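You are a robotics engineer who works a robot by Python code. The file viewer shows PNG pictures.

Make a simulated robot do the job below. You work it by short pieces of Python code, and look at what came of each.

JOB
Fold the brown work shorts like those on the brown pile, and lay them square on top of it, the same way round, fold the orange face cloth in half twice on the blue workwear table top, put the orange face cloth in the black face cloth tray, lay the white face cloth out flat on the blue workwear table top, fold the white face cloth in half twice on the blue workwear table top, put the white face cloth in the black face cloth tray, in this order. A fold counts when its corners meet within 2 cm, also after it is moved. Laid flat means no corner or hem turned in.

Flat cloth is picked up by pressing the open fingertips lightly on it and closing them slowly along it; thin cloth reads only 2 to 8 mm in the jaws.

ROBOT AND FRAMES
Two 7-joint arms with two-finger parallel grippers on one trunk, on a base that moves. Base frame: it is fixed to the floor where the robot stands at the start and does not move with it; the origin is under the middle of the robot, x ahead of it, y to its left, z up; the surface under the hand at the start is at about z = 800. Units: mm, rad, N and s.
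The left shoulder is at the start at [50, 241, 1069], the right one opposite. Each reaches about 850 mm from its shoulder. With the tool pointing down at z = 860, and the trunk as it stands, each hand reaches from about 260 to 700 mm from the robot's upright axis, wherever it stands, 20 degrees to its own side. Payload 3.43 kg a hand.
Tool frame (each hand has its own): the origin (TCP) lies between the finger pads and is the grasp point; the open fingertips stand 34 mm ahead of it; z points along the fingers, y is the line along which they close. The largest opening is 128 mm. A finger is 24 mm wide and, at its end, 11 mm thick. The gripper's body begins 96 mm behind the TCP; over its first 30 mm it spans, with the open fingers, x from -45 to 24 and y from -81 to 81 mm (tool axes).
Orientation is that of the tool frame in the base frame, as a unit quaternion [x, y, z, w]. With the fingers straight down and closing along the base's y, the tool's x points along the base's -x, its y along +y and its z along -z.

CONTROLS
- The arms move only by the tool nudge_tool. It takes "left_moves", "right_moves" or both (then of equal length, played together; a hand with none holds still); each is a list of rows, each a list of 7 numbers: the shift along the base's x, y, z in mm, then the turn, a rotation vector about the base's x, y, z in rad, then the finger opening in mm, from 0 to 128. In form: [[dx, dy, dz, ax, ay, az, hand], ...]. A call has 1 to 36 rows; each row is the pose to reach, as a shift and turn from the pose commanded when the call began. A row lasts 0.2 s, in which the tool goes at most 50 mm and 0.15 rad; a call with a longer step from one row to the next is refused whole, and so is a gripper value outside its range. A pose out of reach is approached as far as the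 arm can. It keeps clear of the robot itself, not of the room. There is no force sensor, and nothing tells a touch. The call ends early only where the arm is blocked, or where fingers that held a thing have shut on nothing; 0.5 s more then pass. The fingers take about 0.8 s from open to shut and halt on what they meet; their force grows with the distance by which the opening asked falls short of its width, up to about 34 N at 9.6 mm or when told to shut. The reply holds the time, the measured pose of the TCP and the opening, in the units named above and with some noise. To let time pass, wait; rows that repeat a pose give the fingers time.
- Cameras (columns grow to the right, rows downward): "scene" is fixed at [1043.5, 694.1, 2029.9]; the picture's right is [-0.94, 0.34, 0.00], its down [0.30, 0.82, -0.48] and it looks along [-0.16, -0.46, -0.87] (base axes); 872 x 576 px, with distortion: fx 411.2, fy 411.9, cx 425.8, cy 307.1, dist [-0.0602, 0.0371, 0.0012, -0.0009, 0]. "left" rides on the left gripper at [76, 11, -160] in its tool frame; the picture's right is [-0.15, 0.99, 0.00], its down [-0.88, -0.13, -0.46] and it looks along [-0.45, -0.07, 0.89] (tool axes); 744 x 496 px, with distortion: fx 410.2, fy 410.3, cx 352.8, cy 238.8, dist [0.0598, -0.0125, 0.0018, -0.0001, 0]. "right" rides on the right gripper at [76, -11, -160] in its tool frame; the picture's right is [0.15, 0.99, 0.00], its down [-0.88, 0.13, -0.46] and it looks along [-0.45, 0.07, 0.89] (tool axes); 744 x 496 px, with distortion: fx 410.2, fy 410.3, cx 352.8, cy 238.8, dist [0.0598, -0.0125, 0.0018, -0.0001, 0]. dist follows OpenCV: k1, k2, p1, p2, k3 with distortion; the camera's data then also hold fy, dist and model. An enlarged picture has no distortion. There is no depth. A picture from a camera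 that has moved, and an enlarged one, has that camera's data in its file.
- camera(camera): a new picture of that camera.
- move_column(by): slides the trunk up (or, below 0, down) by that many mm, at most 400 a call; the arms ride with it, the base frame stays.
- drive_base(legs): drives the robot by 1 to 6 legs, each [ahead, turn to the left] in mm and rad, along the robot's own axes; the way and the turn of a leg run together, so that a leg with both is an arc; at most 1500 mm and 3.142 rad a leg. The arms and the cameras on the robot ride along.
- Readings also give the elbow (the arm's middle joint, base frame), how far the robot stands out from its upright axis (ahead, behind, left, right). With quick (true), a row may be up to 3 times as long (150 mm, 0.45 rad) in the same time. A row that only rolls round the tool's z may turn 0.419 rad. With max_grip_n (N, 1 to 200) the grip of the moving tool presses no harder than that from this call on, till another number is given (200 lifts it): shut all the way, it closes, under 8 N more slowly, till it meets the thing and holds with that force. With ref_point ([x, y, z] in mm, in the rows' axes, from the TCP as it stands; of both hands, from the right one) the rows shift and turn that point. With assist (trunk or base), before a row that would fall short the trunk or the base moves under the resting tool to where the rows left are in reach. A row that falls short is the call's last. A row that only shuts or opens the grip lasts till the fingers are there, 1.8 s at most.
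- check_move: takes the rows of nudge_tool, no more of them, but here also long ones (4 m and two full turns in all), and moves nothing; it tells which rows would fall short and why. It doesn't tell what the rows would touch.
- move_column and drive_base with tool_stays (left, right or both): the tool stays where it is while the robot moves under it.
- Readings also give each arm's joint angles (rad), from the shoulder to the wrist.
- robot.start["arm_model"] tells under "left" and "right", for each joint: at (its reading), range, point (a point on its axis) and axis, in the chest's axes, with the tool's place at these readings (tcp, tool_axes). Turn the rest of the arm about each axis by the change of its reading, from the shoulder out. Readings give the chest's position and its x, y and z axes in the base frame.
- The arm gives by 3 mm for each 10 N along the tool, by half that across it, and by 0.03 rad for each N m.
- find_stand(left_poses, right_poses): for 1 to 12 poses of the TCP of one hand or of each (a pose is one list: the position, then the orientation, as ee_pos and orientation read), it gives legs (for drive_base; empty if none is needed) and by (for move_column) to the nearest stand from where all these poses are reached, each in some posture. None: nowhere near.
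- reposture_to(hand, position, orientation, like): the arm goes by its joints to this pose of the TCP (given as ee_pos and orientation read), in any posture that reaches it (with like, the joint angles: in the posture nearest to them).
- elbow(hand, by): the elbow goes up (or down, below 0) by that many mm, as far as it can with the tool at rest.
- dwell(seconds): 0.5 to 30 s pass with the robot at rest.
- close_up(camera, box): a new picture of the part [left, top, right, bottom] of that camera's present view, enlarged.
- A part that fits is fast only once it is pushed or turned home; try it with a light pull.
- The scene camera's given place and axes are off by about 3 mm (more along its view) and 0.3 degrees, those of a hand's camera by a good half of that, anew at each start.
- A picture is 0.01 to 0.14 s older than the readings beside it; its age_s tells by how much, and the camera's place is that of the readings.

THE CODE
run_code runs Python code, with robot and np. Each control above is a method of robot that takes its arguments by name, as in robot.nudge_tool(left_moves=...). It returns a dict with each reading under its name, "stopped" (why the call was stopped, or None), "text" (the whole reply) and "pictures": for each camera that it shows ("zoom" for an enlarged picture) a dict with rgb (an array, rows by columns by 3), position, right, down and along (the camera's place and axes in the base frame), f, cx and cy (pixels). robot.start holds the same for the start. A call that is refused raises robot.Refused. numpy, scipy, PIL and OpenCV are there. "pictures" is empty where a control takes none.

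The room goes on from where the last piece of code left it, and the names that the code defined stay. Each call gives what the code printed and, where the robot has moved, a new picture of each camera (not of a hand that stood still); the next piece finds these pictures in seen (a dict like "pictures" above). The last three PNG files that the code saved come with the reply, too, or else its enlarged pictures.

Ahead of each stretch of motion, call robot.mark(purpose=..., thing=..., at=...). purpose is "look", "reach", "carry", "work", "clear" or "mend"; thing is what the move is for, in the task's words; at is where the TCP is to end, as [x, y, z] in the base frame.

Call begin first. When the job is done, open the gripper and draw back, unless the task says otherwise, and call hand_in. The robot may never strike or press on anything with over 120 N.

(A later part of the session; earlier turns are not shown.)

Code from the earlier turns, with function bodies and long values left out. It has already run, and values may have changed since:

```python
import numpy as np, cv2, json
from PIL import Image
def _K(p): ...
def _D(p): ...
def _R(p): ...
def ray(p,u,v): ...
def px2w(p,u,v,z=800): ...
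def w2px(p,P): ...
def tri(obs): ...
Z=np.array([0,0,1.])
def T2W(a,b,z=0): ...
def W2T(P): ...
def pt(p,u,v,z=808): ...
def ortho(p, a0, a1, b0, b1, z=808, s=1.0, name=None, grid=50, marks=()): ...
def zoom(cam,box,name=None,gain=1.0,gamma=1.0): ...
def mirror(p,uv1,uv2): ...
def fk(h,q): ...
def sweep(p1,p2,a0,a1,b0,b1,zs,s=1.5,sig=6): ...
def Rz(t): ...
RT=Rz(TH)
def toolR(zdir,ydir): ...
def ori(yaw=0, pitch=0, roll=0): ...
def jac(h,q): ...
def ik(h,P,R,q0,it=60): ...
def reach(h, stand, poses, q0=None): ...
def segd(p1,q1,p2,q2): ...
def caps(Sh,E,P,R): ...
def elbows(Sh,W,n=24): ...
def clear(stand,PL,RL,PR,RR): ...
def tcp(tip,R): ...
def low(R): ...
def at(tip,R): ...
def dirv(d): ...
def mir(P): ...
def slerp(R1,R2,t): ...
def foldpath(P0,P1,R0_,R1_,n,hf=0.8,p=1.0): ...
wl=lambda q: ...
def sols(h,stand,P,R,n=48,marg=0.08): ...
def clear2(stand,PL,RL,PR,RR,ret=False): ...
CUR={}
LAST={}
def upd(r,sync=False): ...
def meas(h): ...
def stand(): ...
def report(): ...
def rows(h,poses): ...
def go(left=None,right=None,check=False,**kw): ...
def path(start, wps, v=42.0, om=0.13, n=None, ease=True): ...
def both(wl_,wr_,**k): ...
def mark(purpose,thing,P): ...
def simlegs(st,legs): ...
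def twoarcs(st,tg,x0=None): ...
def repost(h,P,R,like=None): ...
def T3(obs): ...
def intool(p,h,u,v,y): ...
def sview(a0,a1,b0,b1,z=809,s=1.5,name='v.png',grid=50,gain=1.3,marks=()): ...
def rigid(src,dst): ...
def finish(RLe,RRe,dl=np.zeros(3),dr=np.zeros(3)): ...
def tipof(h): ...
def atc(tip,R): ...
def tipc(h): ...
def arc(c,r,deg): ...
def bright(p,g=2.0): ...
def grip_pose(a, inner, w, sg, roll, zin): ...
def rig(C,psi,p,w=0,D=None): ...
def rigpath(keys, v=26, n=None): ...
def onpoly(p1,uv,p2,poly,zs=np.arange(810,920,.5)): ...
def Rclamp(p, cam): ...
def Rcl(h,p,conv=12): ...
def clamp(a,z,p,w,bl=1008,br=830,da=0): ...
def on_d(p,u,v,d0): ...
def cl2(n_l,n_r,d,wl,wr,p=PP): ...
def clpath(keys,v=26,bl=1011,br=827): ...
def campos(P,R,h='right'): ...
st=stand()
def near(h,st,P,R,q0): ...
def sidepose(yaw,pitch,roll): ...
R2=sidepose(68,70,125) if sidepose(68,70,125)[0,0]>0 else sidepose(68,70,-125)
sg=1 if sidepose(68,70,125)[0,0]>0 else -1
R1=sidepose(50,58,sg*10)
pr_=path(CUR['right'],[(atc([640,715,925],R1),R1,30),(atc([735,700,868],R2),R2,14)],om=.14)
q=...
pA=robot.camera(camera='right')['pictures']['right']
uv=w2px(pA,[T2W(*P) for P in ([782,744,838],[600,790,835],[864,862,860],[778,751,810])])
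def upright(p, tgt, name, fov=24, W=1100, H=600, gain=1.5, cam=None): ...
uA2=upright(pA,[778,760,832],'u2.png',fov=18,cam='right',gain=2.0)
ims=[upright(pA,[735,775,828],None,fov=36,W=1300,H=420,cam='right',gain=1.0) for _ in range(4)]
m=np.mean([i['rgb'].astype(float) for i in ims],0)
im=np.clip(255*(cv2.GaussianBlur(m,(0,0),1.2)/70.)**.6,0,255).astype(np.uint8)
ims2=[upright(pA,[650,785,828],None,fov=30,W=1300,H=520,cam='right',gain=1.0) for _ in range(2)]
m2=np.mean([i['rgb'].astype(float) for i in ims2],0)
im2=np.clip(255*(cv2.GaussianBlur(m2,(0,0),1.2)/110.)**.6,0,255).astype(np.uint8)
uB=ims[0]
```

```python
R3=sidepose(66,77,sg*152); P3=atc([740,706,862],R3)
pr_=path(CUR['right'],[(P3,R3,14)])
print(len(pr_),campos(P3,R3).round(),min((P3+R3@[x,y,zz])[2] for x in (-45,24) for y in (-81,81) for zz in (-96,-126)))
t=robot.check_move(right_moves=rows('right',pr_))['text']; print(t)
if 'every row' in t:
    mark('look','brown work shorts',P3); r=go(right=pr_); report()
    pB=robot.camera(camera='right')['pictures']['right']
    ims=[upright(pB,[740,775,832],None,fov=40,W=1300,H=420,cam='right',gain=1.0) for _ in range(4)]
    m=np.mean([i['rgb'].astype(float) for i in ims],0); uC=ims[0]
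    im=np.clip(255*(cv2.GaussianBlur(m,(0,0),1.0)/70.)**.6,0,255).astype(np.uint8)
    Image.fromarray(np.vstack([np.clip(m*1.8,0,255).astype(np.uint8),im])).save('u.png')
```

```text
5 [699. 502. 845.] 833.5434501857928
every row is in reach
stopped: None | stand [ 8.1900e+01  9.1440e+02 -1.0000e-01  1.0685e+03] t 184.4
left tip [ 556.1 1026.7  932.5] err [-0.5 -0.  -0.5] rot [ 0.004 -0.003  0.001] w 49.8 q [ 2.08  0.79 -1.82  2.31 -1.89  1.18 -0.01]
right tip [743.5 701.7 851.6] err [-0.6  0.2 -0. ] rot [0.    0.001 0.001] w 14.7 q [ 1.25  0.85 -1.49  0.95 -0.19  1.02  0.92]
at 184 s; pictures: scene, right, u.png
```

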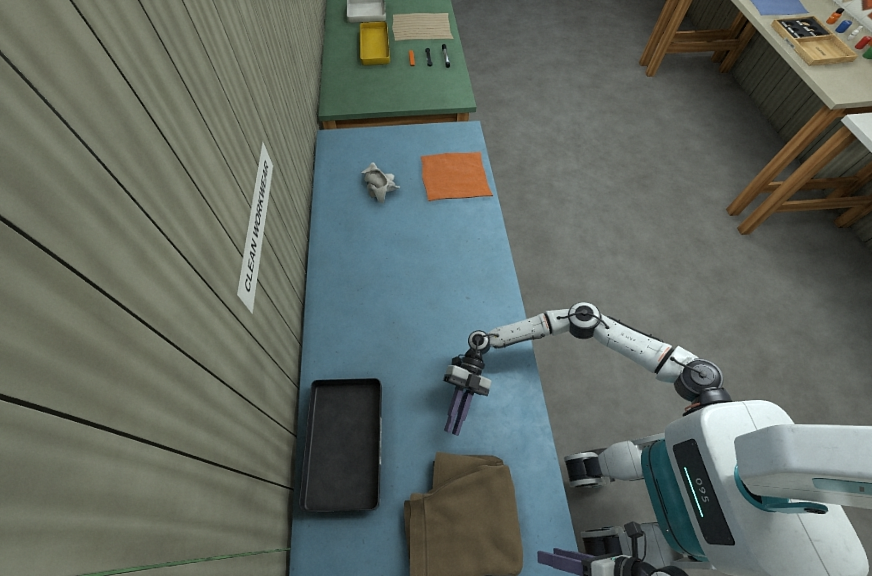

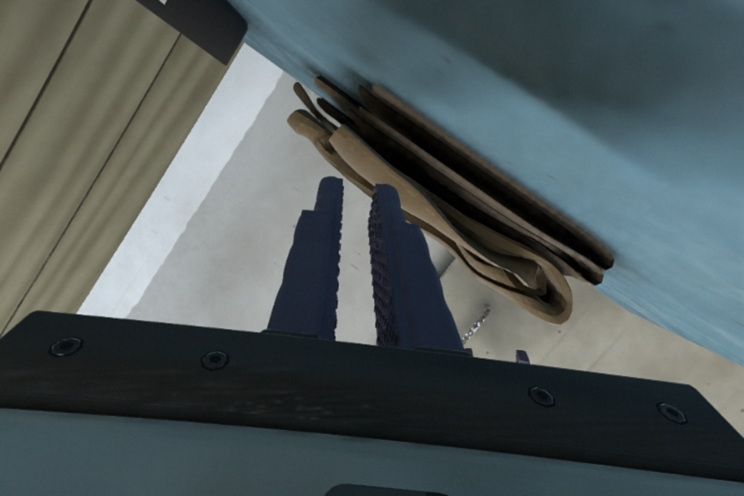

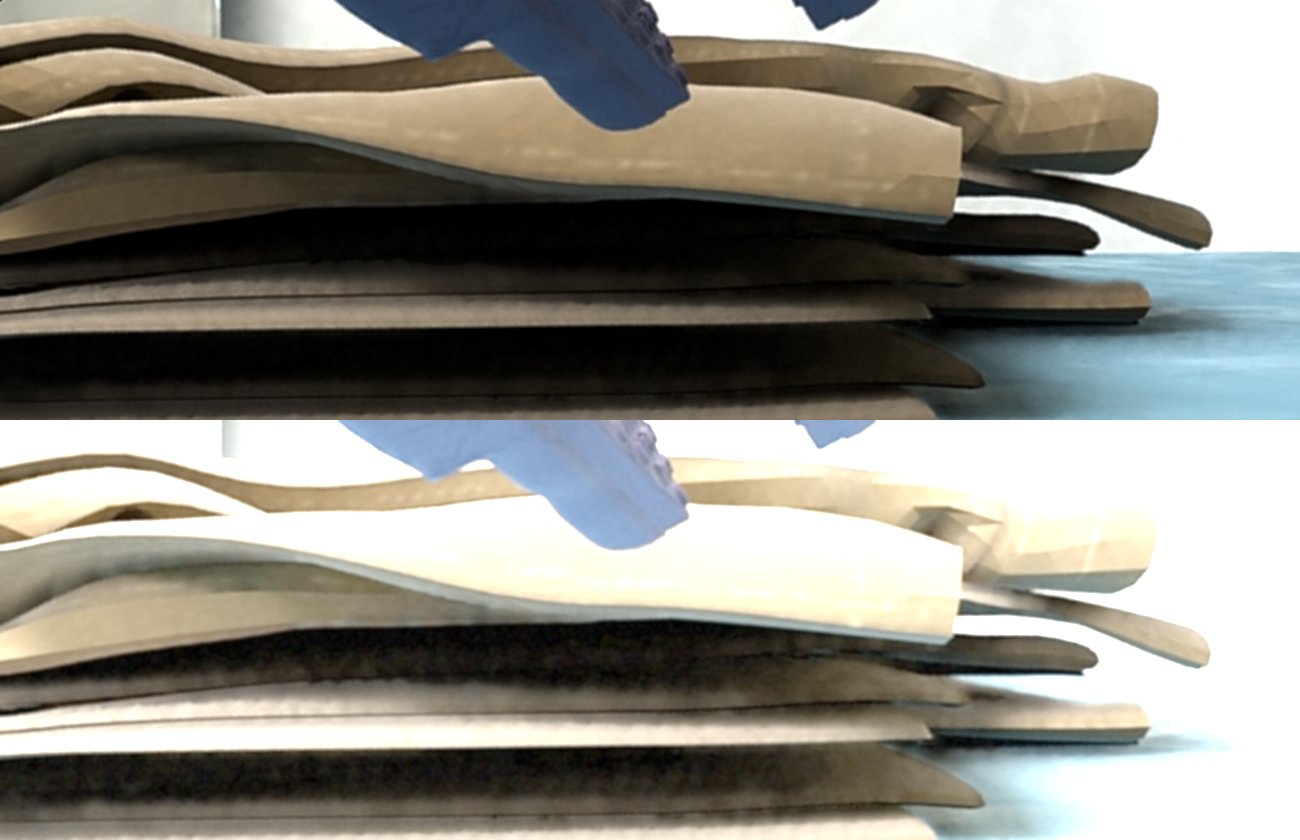

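```python
def atcam(C,R,h='right'): return np.array(C,float)-R@np.array([76,-11 if h=='right' else 11,-160.])
R4=sidepose(-4,76,sg*168); P4=atcam([440,742,836],R4)
Rm=slerp(R3,R4,.5); Pm=atcam([560,600,843],Rm)
pr_=path(CUR['right'],[(Pm,Rm,14),(P4,R4,14)])
print(len(pr_))
q=np.array(LAST['right_joint angles'])
for P,R,w in pr_:
    s=near('right',st,P,R,q)
    if s is None: print(None); continue
    q=s[0]; body=min((P+R@[x,y,zz])[2] for x in (-45,24) for y in (-81,81) for zz in (-96,-126))
    print(q.round(2),s[1].round(),(P+34*R[:,2]).round(),'body z',round(body),'cam',campos(P,R).round())
print(robot.check_move(right_moves=rows('right',pr_))['text'])
```

```text
12
[ 1.25  0.91 -1.52  1.11 -0.14  0.84  0.93] [ 326.  440. 1004.] [739. 711. 865.] body z 836 cam [681. 511. 845.]
[ 1.2   0.98 -1.47  1.28 -0.15  0.66  0.97] [ 309.  427. 1002.] [737. 716. 867.] body z 838 cam [660. 523. 845.]
[ 1.14  1.03 -1.42  1.45 -0.16  0.45  1.01] [292. 417. 998.] [734. 721. 869.] body z 841 cam [637. 538. 845.]
[ 1.07  1.07 -1.35  1.61 -0.18  0.24  1.06] [278. 410. 992.] [729. 726. 871.] body z 844 cam [611. 556. 844.]
[ 1.    1.09 -1.29  1.75 -0.88  0.01  1.78] [268. 407. 985.] [723. 731. 872.] body z 846 cam [585. 577. 844.]
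[ 1.08  1.1  -1.44  1.88 -0.4  -0.25  1.37] [271. 405. 996.] [716. 736. 872.] body z 848 cam [560. 600. 843.]
[ 1.03  1.08 -1.41  1.99 -0.29 -0.49  1.28] [273. 409. 987.] [707. 740. 872.] body z 850 cam [535. 625. 842.]
[ 1.    1.04 -1.4   2.08 -0.27 -0.73  1.27] [280. 416. 976.] [696. 744. 870.] body z 851 cam [512. 650. 841.]
[ 0.98  0.97 -1.41  2.14 -0.27 -0.96  1.28] [291. 428. 964.] [684. 747. 868.] body z 852 cam [490. 676. 840.]
[ 0.97  0.9  -1.43  2.19 -0.28 -1.17  1.3 ] [305. 443. 952.] [671. 750. 865.] body z 852 cam [470. 700. 838.]
[ 0.96  0.82 -1.45  2.21 -0.29 -1.36  1.32] [318. 460. 940.] [659. 752. 862.] body z 852 cam [453. 723. 837.]
[ 0.96  0.75 -1.46  2.22 -0.3  -1.51  1.33] [329. 477. 930.] [647. 754. 859.] body z 851 cam [440. 742. 836.]
every row is in reach
at 184 s; pictures: scene
```

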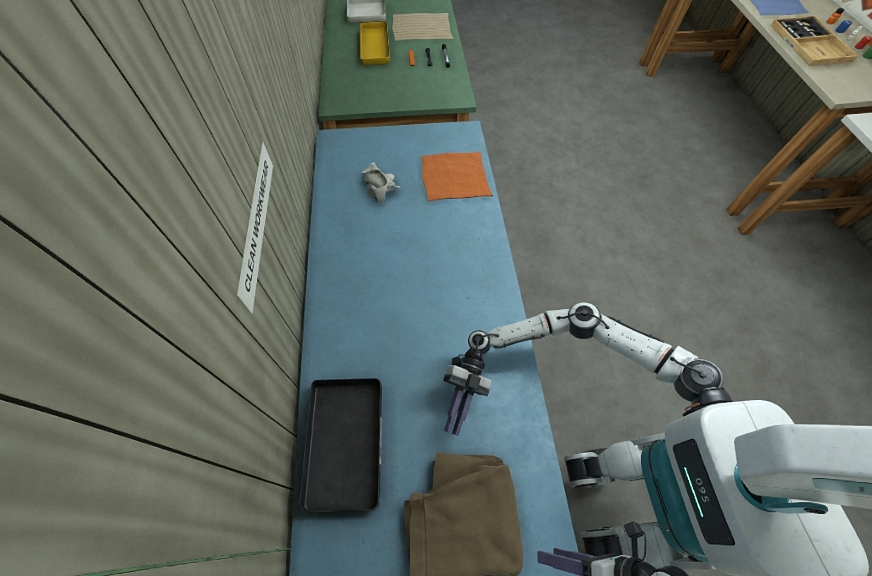

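```python
R4=sidepose(-4,76,sg*168); P4=atcam([440,735,839],R4)
Rm=slerp(R3,R4,.5); Pm=atcam([560,596,844],Rm)
pr_=path(CUR['right'],[(Pm,Rm,14),(P4,R4,14)])
mark('look','brown work shorts',P4); r=go(right=pr_); report()
pC=robot.camera(camera='right')['pictures']['right']
ims=[upright(pC,[740,785,835],None,fov=26,W=1300,H=480,cam='right',gain=1.0) for _ in range(4)]
m=np.mean([i['rgb'].astype(float) for i in ims],0); uD=ims[0]
im=np.clip(255*(cv2.GaussianBlur(m,(0,0),1.0)/80.)**.6,0,255).astype(np.uint8)
Image.fromarray(np.vstack([np.clip(m*1.6,0,255).astype(np.uint8),im])).save('u.png')
```

```text
stopped: None | stand [ 8.1800e+01  9.1430e+02 -1.0000e-01  1.0685e+03] t 187.4
left tip [ 556.1 1026.7  932.5] err [-0.5 -0.  -0.5] rot [ 0.004 -0.003  0.001] w 49.8 q [ 2.08  0.79 -1.82  2.31 -1.89  1.18 -0.01]
right tip [643.5 744.5 850.4] err [-0.5 -0.3 -0.2] rot [ 0.005 -0.004 -0.004] w 14.7 q [ 0.55  0.68 -1.02  2.24 -0.41 -1.38  1.03]
at 187 s; pictures: scene, right, u.png
```

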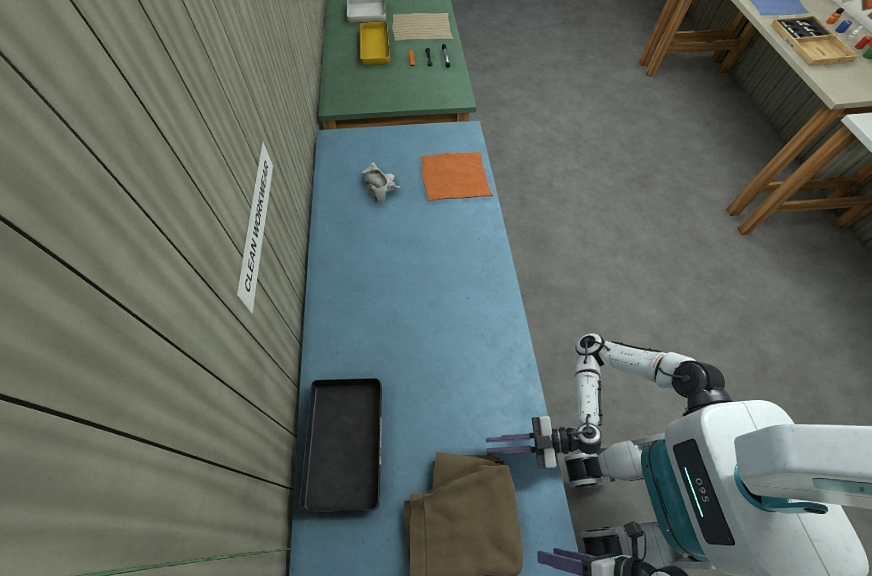

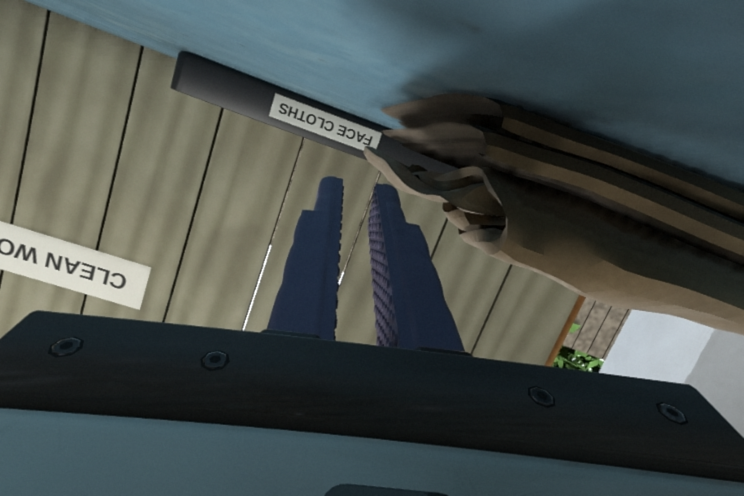

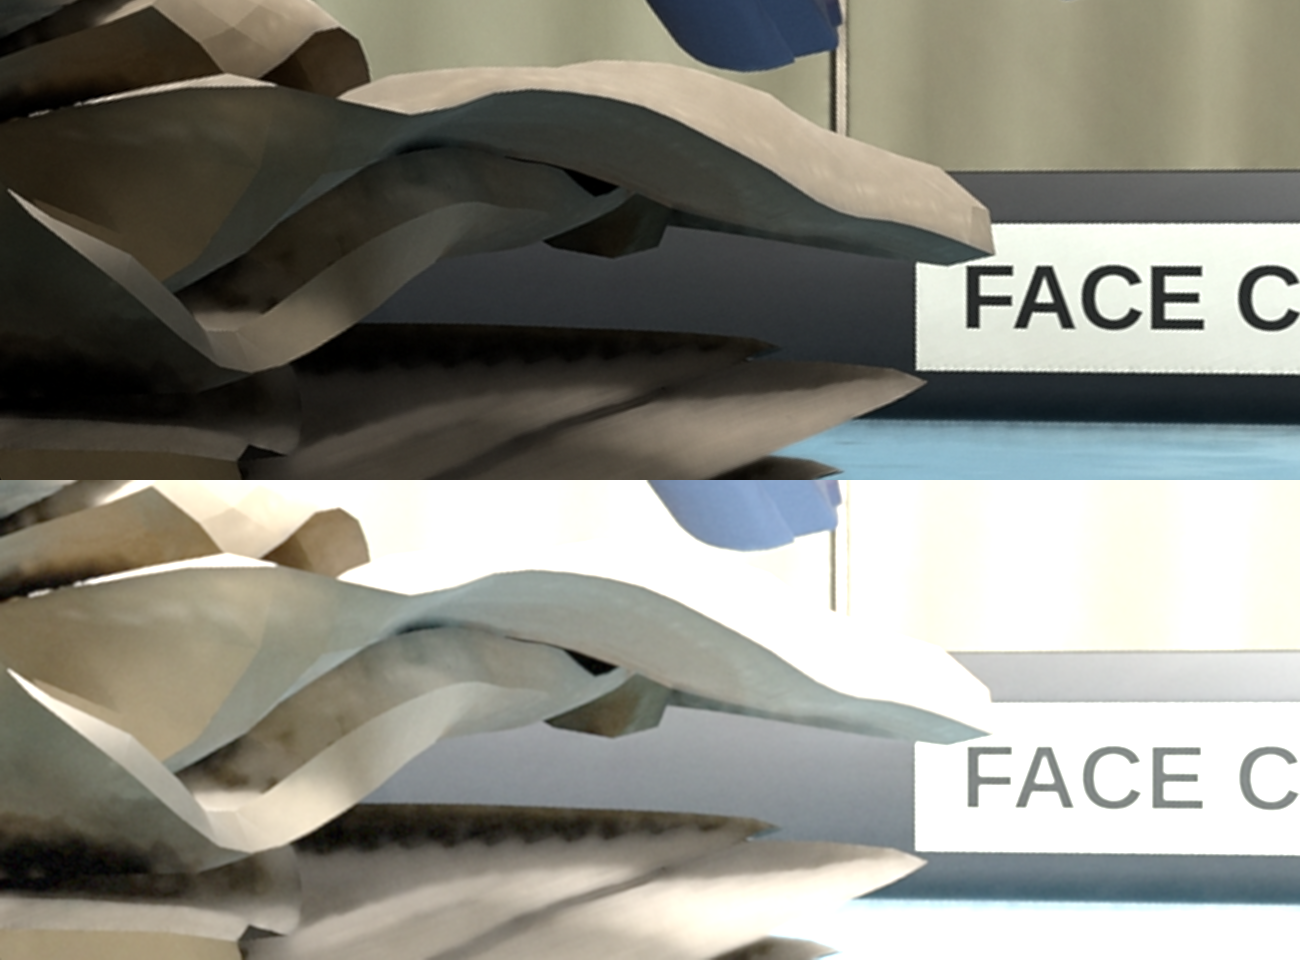

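```python
def vray(p,u,v): return W2T(p['position']), RT.T@(p['along']+((u-p['cx'])*p['right']+(v-p['cy'])*p['down'])/p['f'])
def vat(p,u,v,ax,val):
    o,d=vray(p,u,v); return (o+d*(val-o[ax])/d[ax]).round(1)
print('upper',vat(uD,993,250,0,780),'bottom',vat(uD,665,225,0,780),vat(uD,610,257,0,780),vat(uD,548,243,0,780))
def vtri(obs):
    A=np.zeros((3,3));b=np.zeros(3);rs=[vray(*x) for x in obs]
    for o,d in rs:
        d=d/np.linalg.norm(d);M=np.eye(3)-np.outer(d,d);A+=M;b+=M@o
    X=np.linalg.solve(A,b); return X.round(1),[round(float(np.linalg.norm(np.cross(X-o,d/np.linalg.norm(d)))),1) for o,d in rs]
print('upper corner',vtri([(uD,993,255),(uC,950,220),(uA2,598,352)]))
print('inner waist',vat(uC,1208,240,1,861),'top ridge',vat(uC,1092,74,1,858),'bulge',vat(uC,1157,95,1,846),vat(uC,1148,160,1,848),'tuck',vat(uC,960,95,1,850))
DA=np.array([75,0,0.])
RL=ori(-68+180,-30); RRw=ori(72,56)
st2=np.array([157,914.3,0,1068.])
for h,tip,R in (('left',[752,768,826],RL),('left',[752,795,900],RL),('right',[765,800,826],RRw),('right',[765,760,835],RRw)):
    s=[x for x in sols(h,st2,at(tip,R),R) if x[0][1]<1.57 and x[0][5]>0]; print(h,len(s),s[len(s)//3][0].round(2) if s else None)
print('clear',clear2(st2,at([752,790,895],RL),RL,at([765,800,826],RRw),RRw))
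Rm=slerp(R4,RRw,.5)
pl_,pr_=both([(at(np.array([752,772,905])-DA,RL),RL,38)],[(atc([655,715,868],Rm),Rm,20),(at(np.array([738,700,850])-DA,RRw),RRw,30)])
print(len(pl_)); print(robot.check_move(left_moves=rows('left',pl_),right_moves=rows('right',pr_))['text'])
for (P,R,w),(P2,R2_,w2) in list(zip(pr_,pl_))[::2]: print((P+34*R[:,2]).round(),campos(P,R).round(),'|',(P2+34*R2_[:,2]).round())
```

```text
upper [780.  749.9 833.5] bottom [780.  789.8 836.5] [780.  796.6 832.6] [780.  804.4 834.3]
upper corner (array([779.7, 749.5, 831.6]), [1.4, 0.2, 1.2])
inner waist [873.6 861.  820.7] top ridge [845.9 858.  855.9] bulge [854.8 846.  851.3] [854.  848.  838.1] tuck [814.7 850.  851.3]
left 18 [ 1.38 -0.1  -1.18  0.89 -1.84  1.26 -0.28]
left 19 [ 1.46 -0.05 -1.05  0.96 -1.85  1.42 -0.27]
right 21 [ 0.96  0.68 -0.79  1.33 -1.37  1.13  2.2 ]
right 23 [ 0.98  0.75 -0.8   1.3  -1.28  1.18  2.13]
clear 2.069285329562817
12
every row is in reach
[648. 741. 864.] [442. 713. 846.] | [563. 999. 933.]
[651. 729. 867.] [453. 661. 863.] | [583. 959. 929.]
[654. 718. 869.] [476. 609. 880.] | [606. 913. 924.]
[656. 713. 867.] [511. 565. 892.] | [630. 865. 919.]
[660. 708. 865.] [553. 533. 901.] | [653. 819. 915.]
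[663. 706. 862.] [595. 514. 905.] | [673. 779. 912.]
at 187 s; pictures: scene
```

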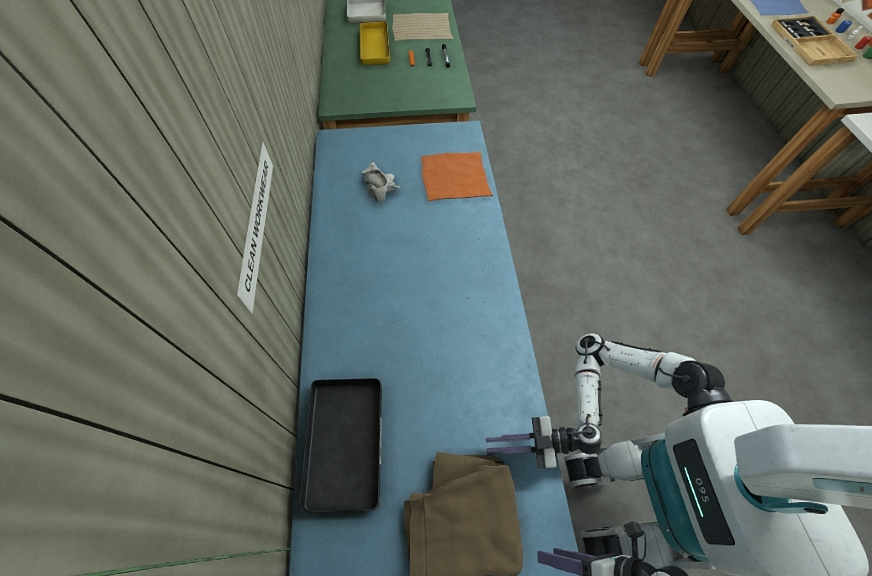

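```python
mark('mend','brown work shorts',at([752,773,905],RL))
r=go(left=pl_,right=pr_)
r=robot.drive_base(legs=[[75,0]]); upd(r,True); print(r['stopped']); report()
pR=robot.camera(camera='right')['pictures']['right']; pL=robot.camera(camera='left')['pictures']['left']
u1=upright(pR,[760,775,845],'u.png',fov=44,cam='right',gain=1.8)
```

```text
None
stopped: None | stand [ 1.6130e+02  9.1730e+02 -1.0000e-01  1.0679e+03] t 192.1
left tip [753.9 771.9 904.3] err [0. 0. 0.] rot [0. 0. 0.] w 37.8 q [ 1.72 -0.07 -1.57  0.86 -1.31  1.16 -0.27]
right tip [740.4 699.9 849.7] err [0. 0. 0.] rot [0. 0. 0.] w 30.7 q [ 1.12  1.   -1.07  1.35  2.17 -1.12 -1.15]
at 192 s; pictures: scene, right, left, u.png
```

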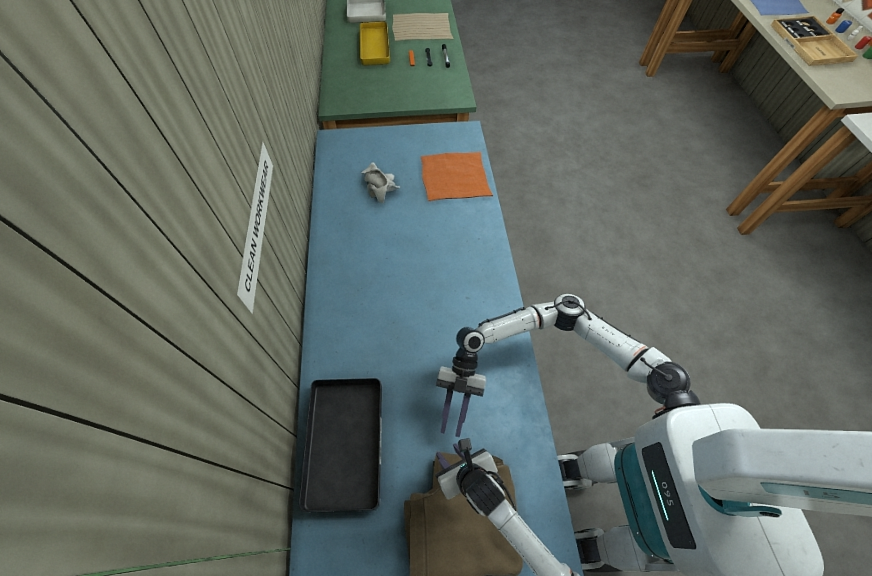

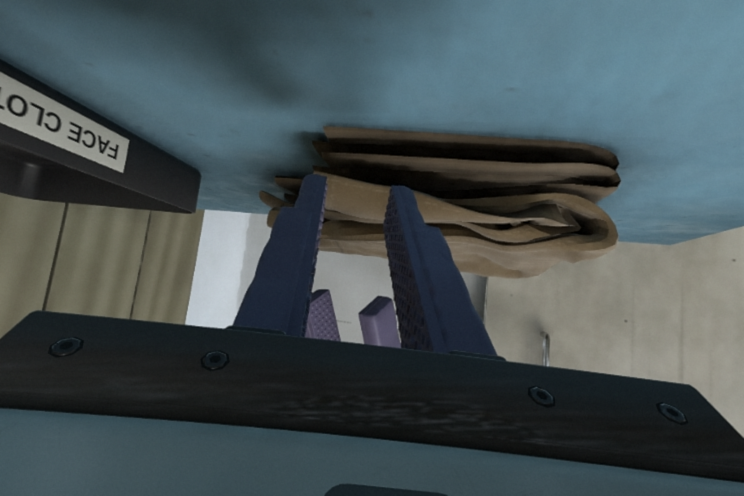

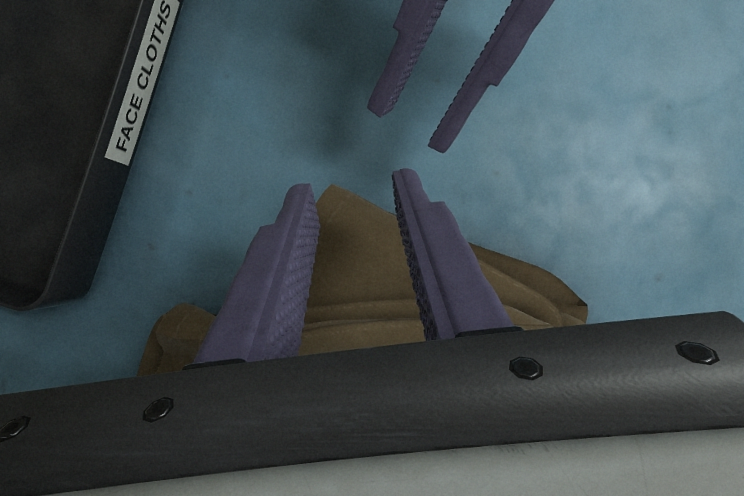

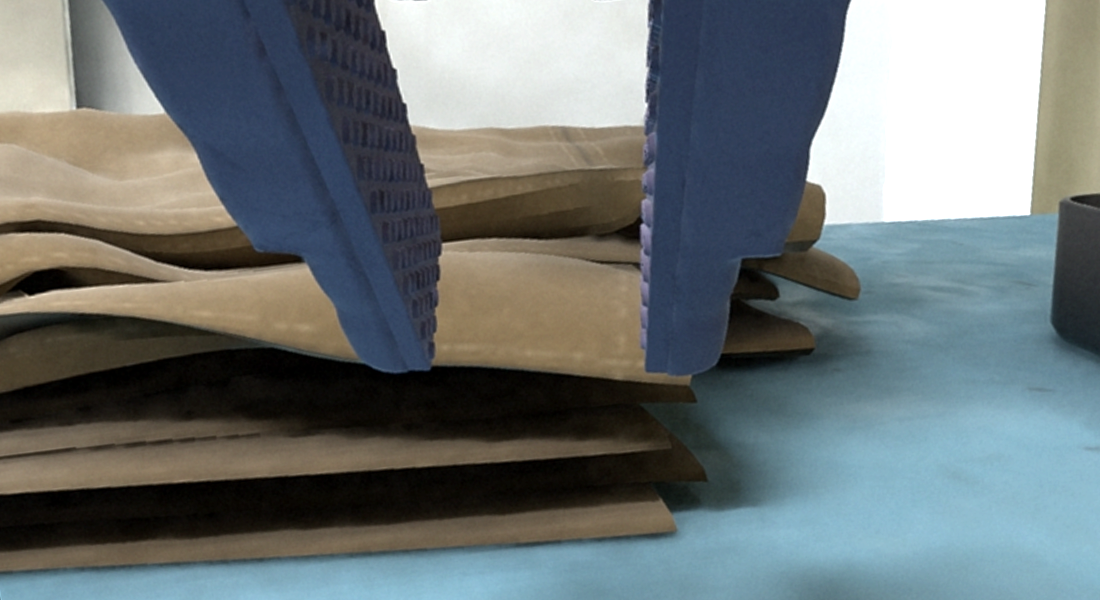

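```python
def zerr(h): return float((meas(h)[0]-CUR[h][0])[2])
def lowerto(h,xy,R,w,z0,zmin,step=2.5,thr=0.9,v=30,**kw):
    go(**{h:path(CUR[h],[(at([xy[0],xy[1],z0],R),R,w)],v=v)},**kw); z=z0; print(z,round(zerr(h),2))
    while zerr(h)<thr and z-step>=zmin-1e-6:
        z-=step; go(**{h:[(at([xy[0],xy[1],z],R),R,w)]}); print(z,round(zerr(h),2))
    return z
mark('mend','brown work shorts',at([752,774,829],RL))
zL=lowerto('left',(752,774),RL,38,834,821,step=3,thr=0.8,v=24,max_grip_n=15)
report()
pR=robot.camera(camera='right')['pictures']['right']
u1=upright(pR,[760,775,845],'u.png',fov=36,cam='right',gain=1.8)
```

```text
834 -0.14
831 0.76
828 0.96
stopped: None | stand [ 1.6170e+02  9.1730e+02 -1.0000e-01  1.0679e+03] t 194.4
left tip [752.3 773.7 829. ] err [ 0.3 -0.3  1. ] rot [ 0.003 -0.003 -0.004] w 37.8 q [ 1.6  -0.04 -1.63  0.93 -1.38  1.03 -0.26]
right tip [740.5 699.9 850. ] err [0.1 0.  0.3] rot [ 0.001 -0.001 -0.   ] w 30.7 q [ 1.12  1.   -1.07  1.36  2.17 -1.12 -1.15]
at 194 s; pictures: scene, left, u.png
```

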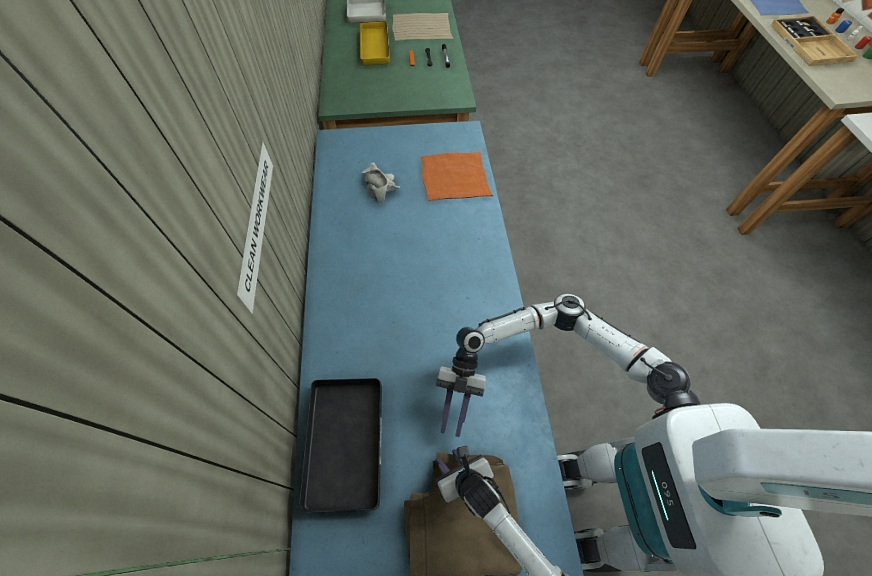

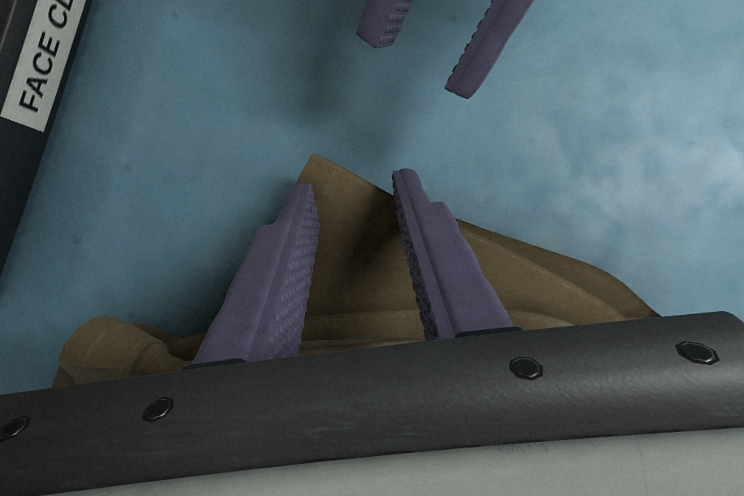

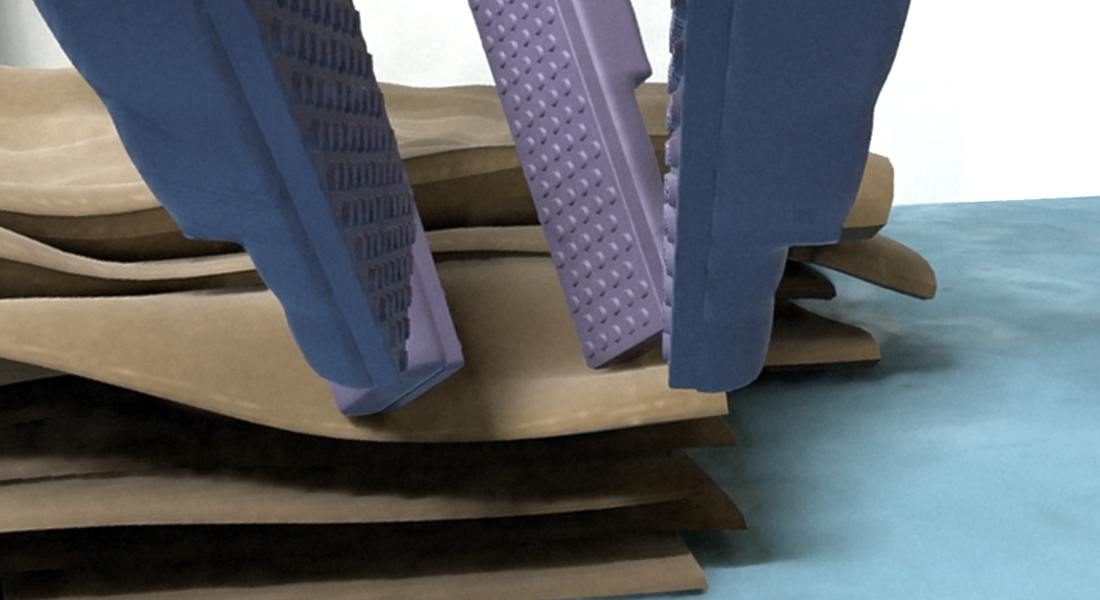

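```python
z=828
while z>820 and zerr('left')<1.5:
    z-=2.5; go(left=[(at([752,774,z],RL),RL,38)]); print(z,round(zerr('left'),2))
zL=z; report()
pR=robot.camera(camera='right')['pictures']['right']
u1=upright(pR,[760,775,845],'u.png',fov=36,cam='right',gain=1.8)
```

```text
825.5 0.56
823.0 0.96
820.5 1.46
818.0 2.46
stopped: None | stand [ 1.6170e+02  9.1730e+02 -1.0000e-01  1.0679e+03] t 196.7
left tip [751.7 774.  820.5] err [-0.3 -0.   2.5] rot [-0.001 -0.005 -0.002] w 37.8 q [ 1.59 -0.04 -1.64  0.94 -1.39  1.01 -0.25]
right tip [740.4 699.9 850.1] err [0.  0.  0.4] rot [ 0.001 -0.001 -0.   ] w 30.7 q [ 1.12  1.   -1.07  1.36  2.17 -1.12 -1.15]
at 197 s; pictures: scene, left, u.png
```

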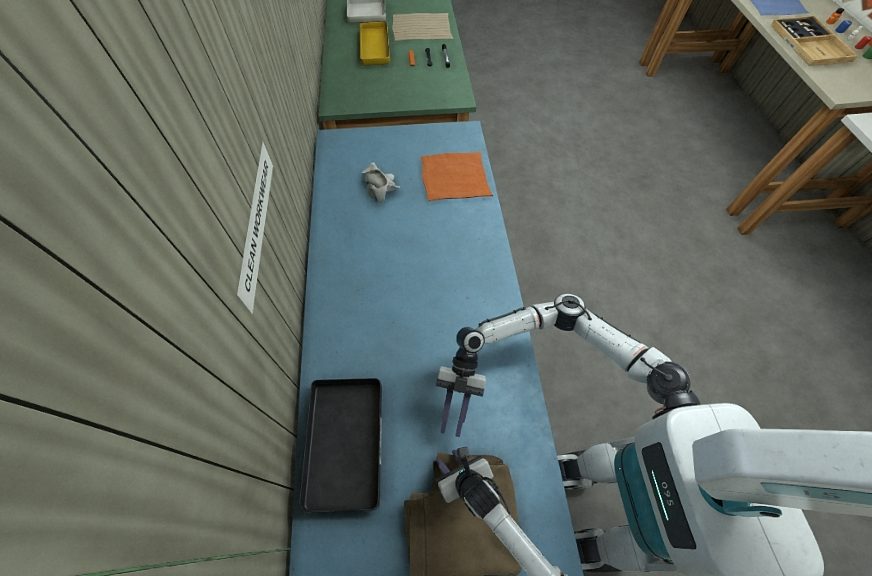

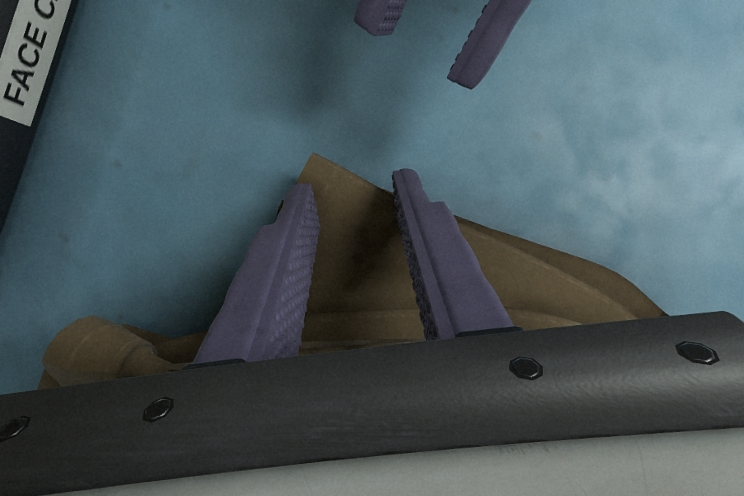

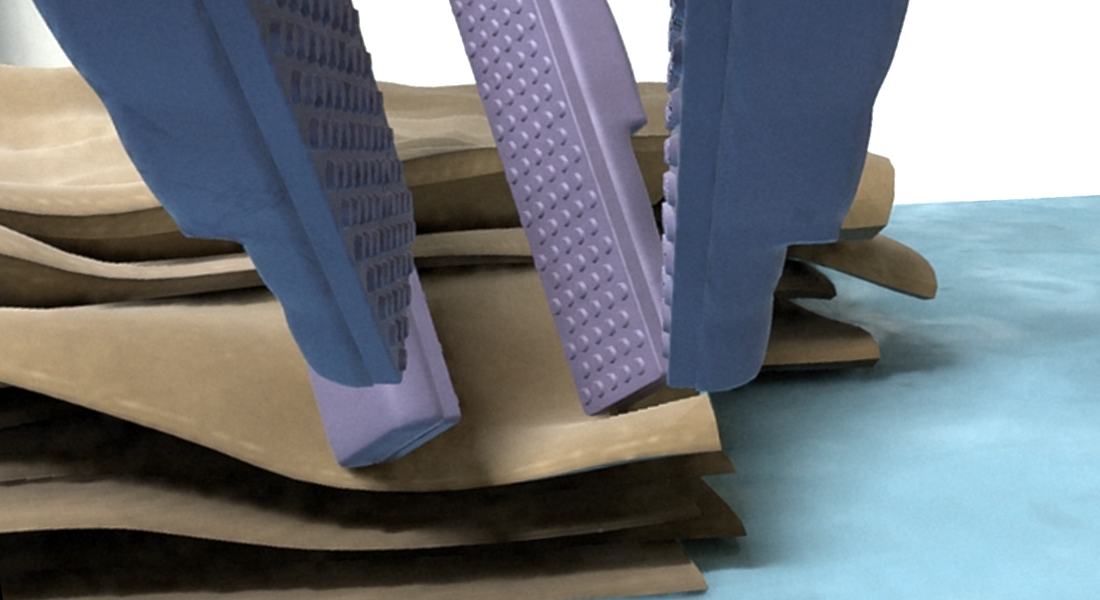

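```python
P=at([752,774,822.5],RL)
seq=[(P,RL,38),(P,RL,32),(P,RL,26),(P,RL,20),(P+[0,0,.5],RL,14),(P+[0,0,1],RL,8),(P+[0,0,1.5],RL,0),(P+[0,0,1.5],RL,0)]
r=go(left=seq,max_grip_n=15); report()
pR=robot.camera(camera='right')['pictures']['right']
u1=upright(pR,[760,775,845],'u.png',fov=36,cam='right',gain=1.8)
```

```text
stopped: None | stand [ 1.6170e+02  9.1730e+02 -1.0000e-01  1.0679e+03] t 204.3
left tip [752.2 774.3 823.6] err [ 0.2  0.3 -0.4] rot [ 0.001 -0.002 -0.003] w 0.0 q [ 1.6  -0.04 -1.64  0.93 -1.39  1.02 -0.26]
right tip [740.6 699.8 849.9] err [ 0.2 -0.   0.2] rot [ 0.001 -0.001 -0.   ] w 30.7 q [ 1.12  1.   -1.07  1.36  2.17 -1.12 -1.15]
at 204 s; pictures: scene, left, u.png
```

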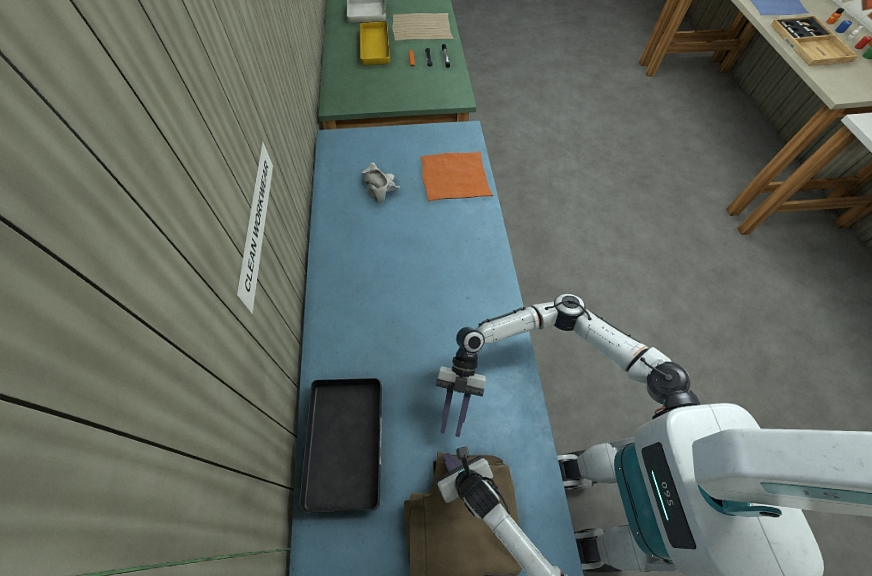

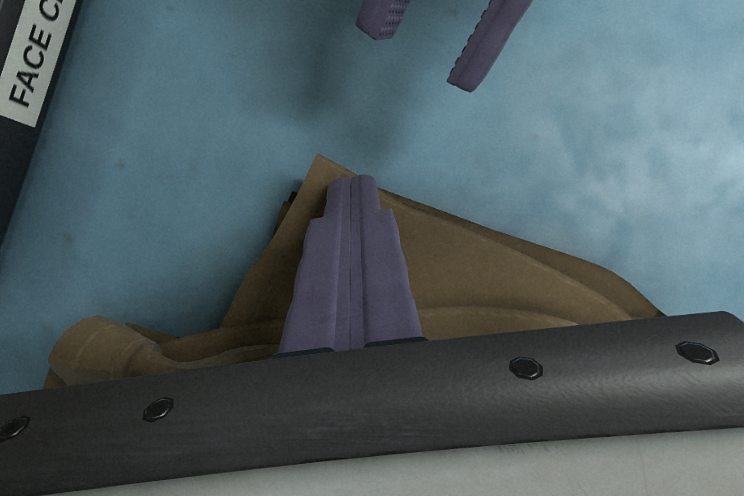

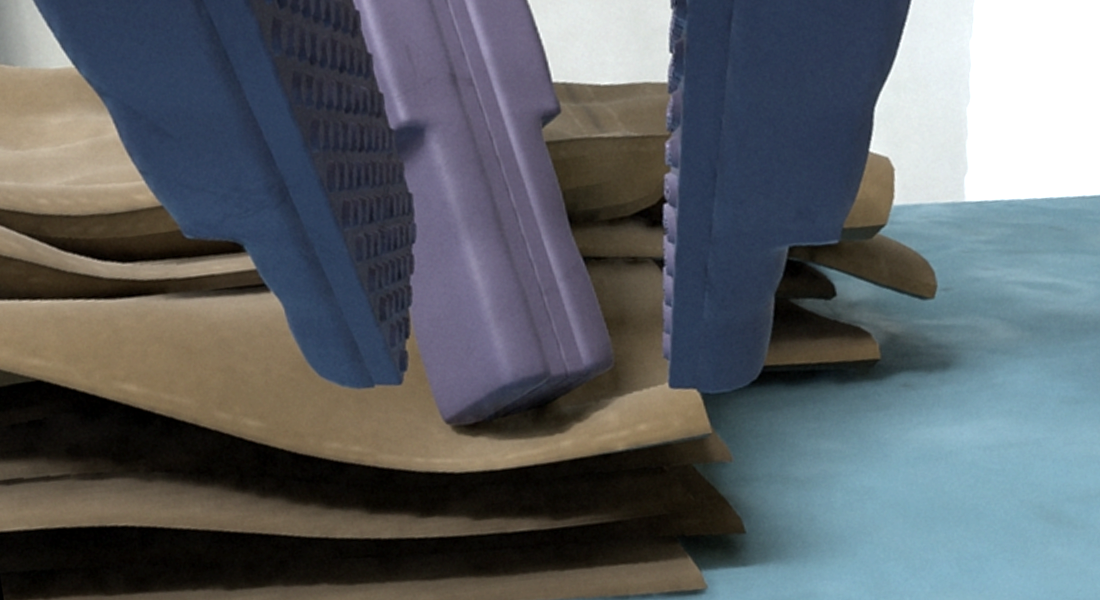

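```python
def vpose(yaw,pitch,s=1): return ori(yaw,pitch)@Rz(s*np.pi/2)
for s in (1,-1): print(s,vpose(75,68,s)[:,0].round(2),vpose(75,68,s)[:,1].round(2))
sv=1 if vpose(75,68,1)[0,0]<0 else -1
RV=vpose(75,68,sv)
def atlow(tip,R,w):
    # TCP from the outer edge of the lower finger's tip (closing about vertical)
    dn=R[:,1] if R[2,1]<0 else -R[:,1]
    return np.array(tip,float)-34*R[:,2]-dn*(w/2+10)
WV=26
Pr=atlow([737,728,824],RV,WV)
pl_,pr_=both([(at([752,776,860],RL),RL,0),(at([748,800,935],RL),RL,20)],[(Pr,RV,WV)])
print(len(pl_),'body',min((Pr+RV@[x,y,zz])[2] for x in (-45,24) for y in (-81,81) for zz in (-96,-126)),campos(Pr,RV).round())
for P,R,w in pr_[::3]: print((P+34*R[:,2]).round(),round(min((P+R@[x,y,zz])[2] for x in (-45,24) for y in (-81,81) for zz in (-96,-126))))
t=robot.check_move(left_moves=rows('left',pl_),right_moves=rows('right',pr_))['text']; print(t)
if 'every row' in t:
    mark('mend','brown work shorts',Pr); go(left=pl_,right=pr_); report()
    pR=robot.camera(camera='right')['pictures']['right']
    u1=upright(pR,[750,775,838],'u.png',fov=36,cam='right',gain=1.8)
```

```text
1 [-0.97  0.26 -0.  ] [0.1  0.36 0.93]
-1 [ 0.97 -0.26 -0.  ] [-0.1  -0.36 -0.93]
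14 body 818.9221935791949 [618. 578. 908.]
[742. 708. 859.] 905
[741. 714. 856.] 876
[739. 722. 852.] 848
[739. 729. 849.] 828
[739. 735. 846.] 820
every row is in reach
stopped: None | stand [ 1.6170e+02  9.1730e+02 -1.0000e-01  1.0674e+03] t 207.7
left tip [748.4 800.  935.6] err [0.4 0.  0.6] rot [ 0.001 -0.003  0.   ] w 19.9 q [ 1.77  0.03 -1.54  0.98 -1.31  1.2  -0.24]
right tip [739.9 736.2 845.6] err [ 0.7 -0.1  0.2] rot [ 0.001 -0.001 -0.004] w 27.5 q [ 1.09  0.97 -1.21  1.29  2.52 -1.02  0.1 ]
at 208 s; pictures: scene, right, left, u.png
```

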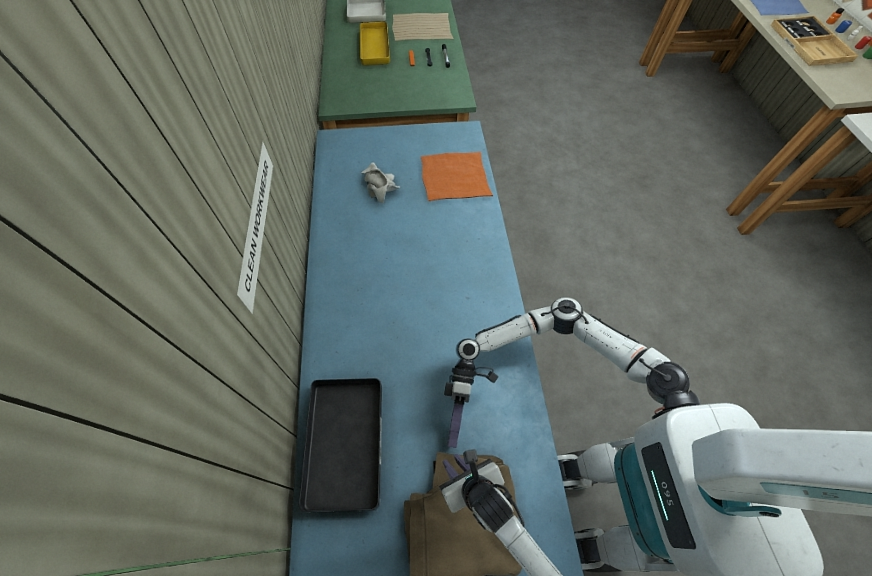

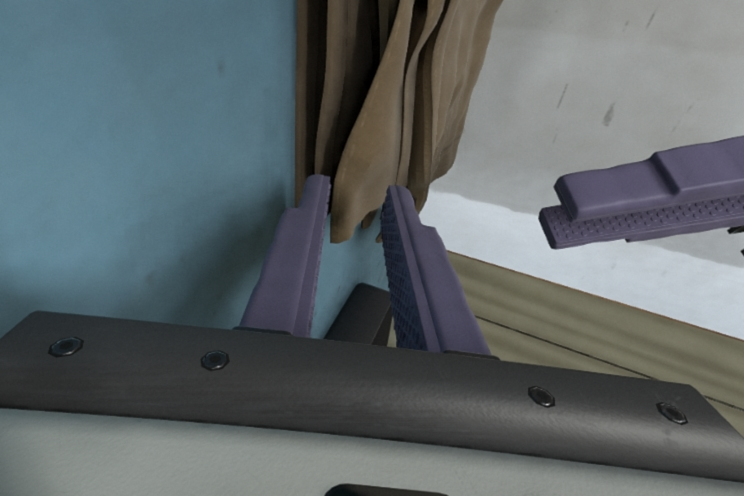

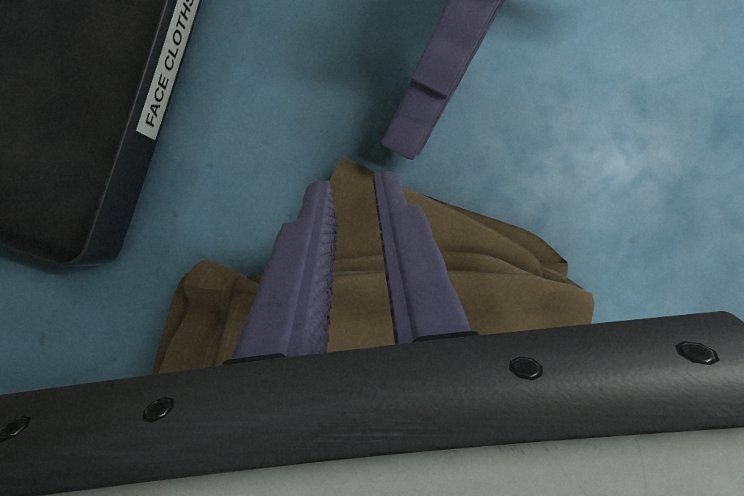

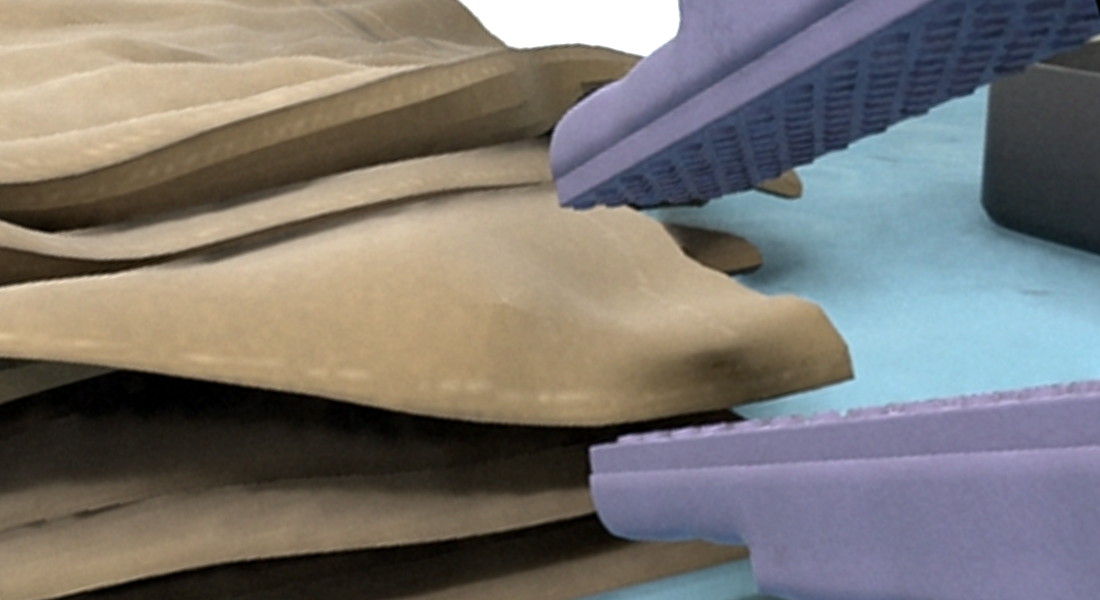

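```python
pL=robot.camera(camera='left')['pictures']['left']
zl=zoom('left',[300,120,600,320],'zl.png',gain=1.6)
ortho(zl,600,800,720,830,z=830,s=5,name='v.png',grid=25)
for u,v,b in [(0,357,775),(200,378,771),(400,412,766),(560,425,762),(720,408,757),(852,378,750)]: print(vat(u1,u,v,1,b))
print('pile lower leg',vat(u1,300,562,1,765),vat(u1,580,515,1,760),'pile upper',vat(u1,300,482,1,780))
print('finger',T2W(0,0,0),(meas('right')[0]+34*RV[:,2]-RV[:,1]*13.7).round(1))
```

```text
[670.9 775.  843.8]
[694.3 771.  837.8]
[719.9 766.  829.6]
[743.  762.  824.2]
[767.6 757.  823.2]
[786.7 750.  826.1]
pile lower leg [704.  765.  812.3] [745.  760.  810.8] pile upper [711.5 780.  816.7]
finger [0. 0. 0.] [738.6 731.2 832.9]
at 208 s; pictures: zl.png, v.png
```

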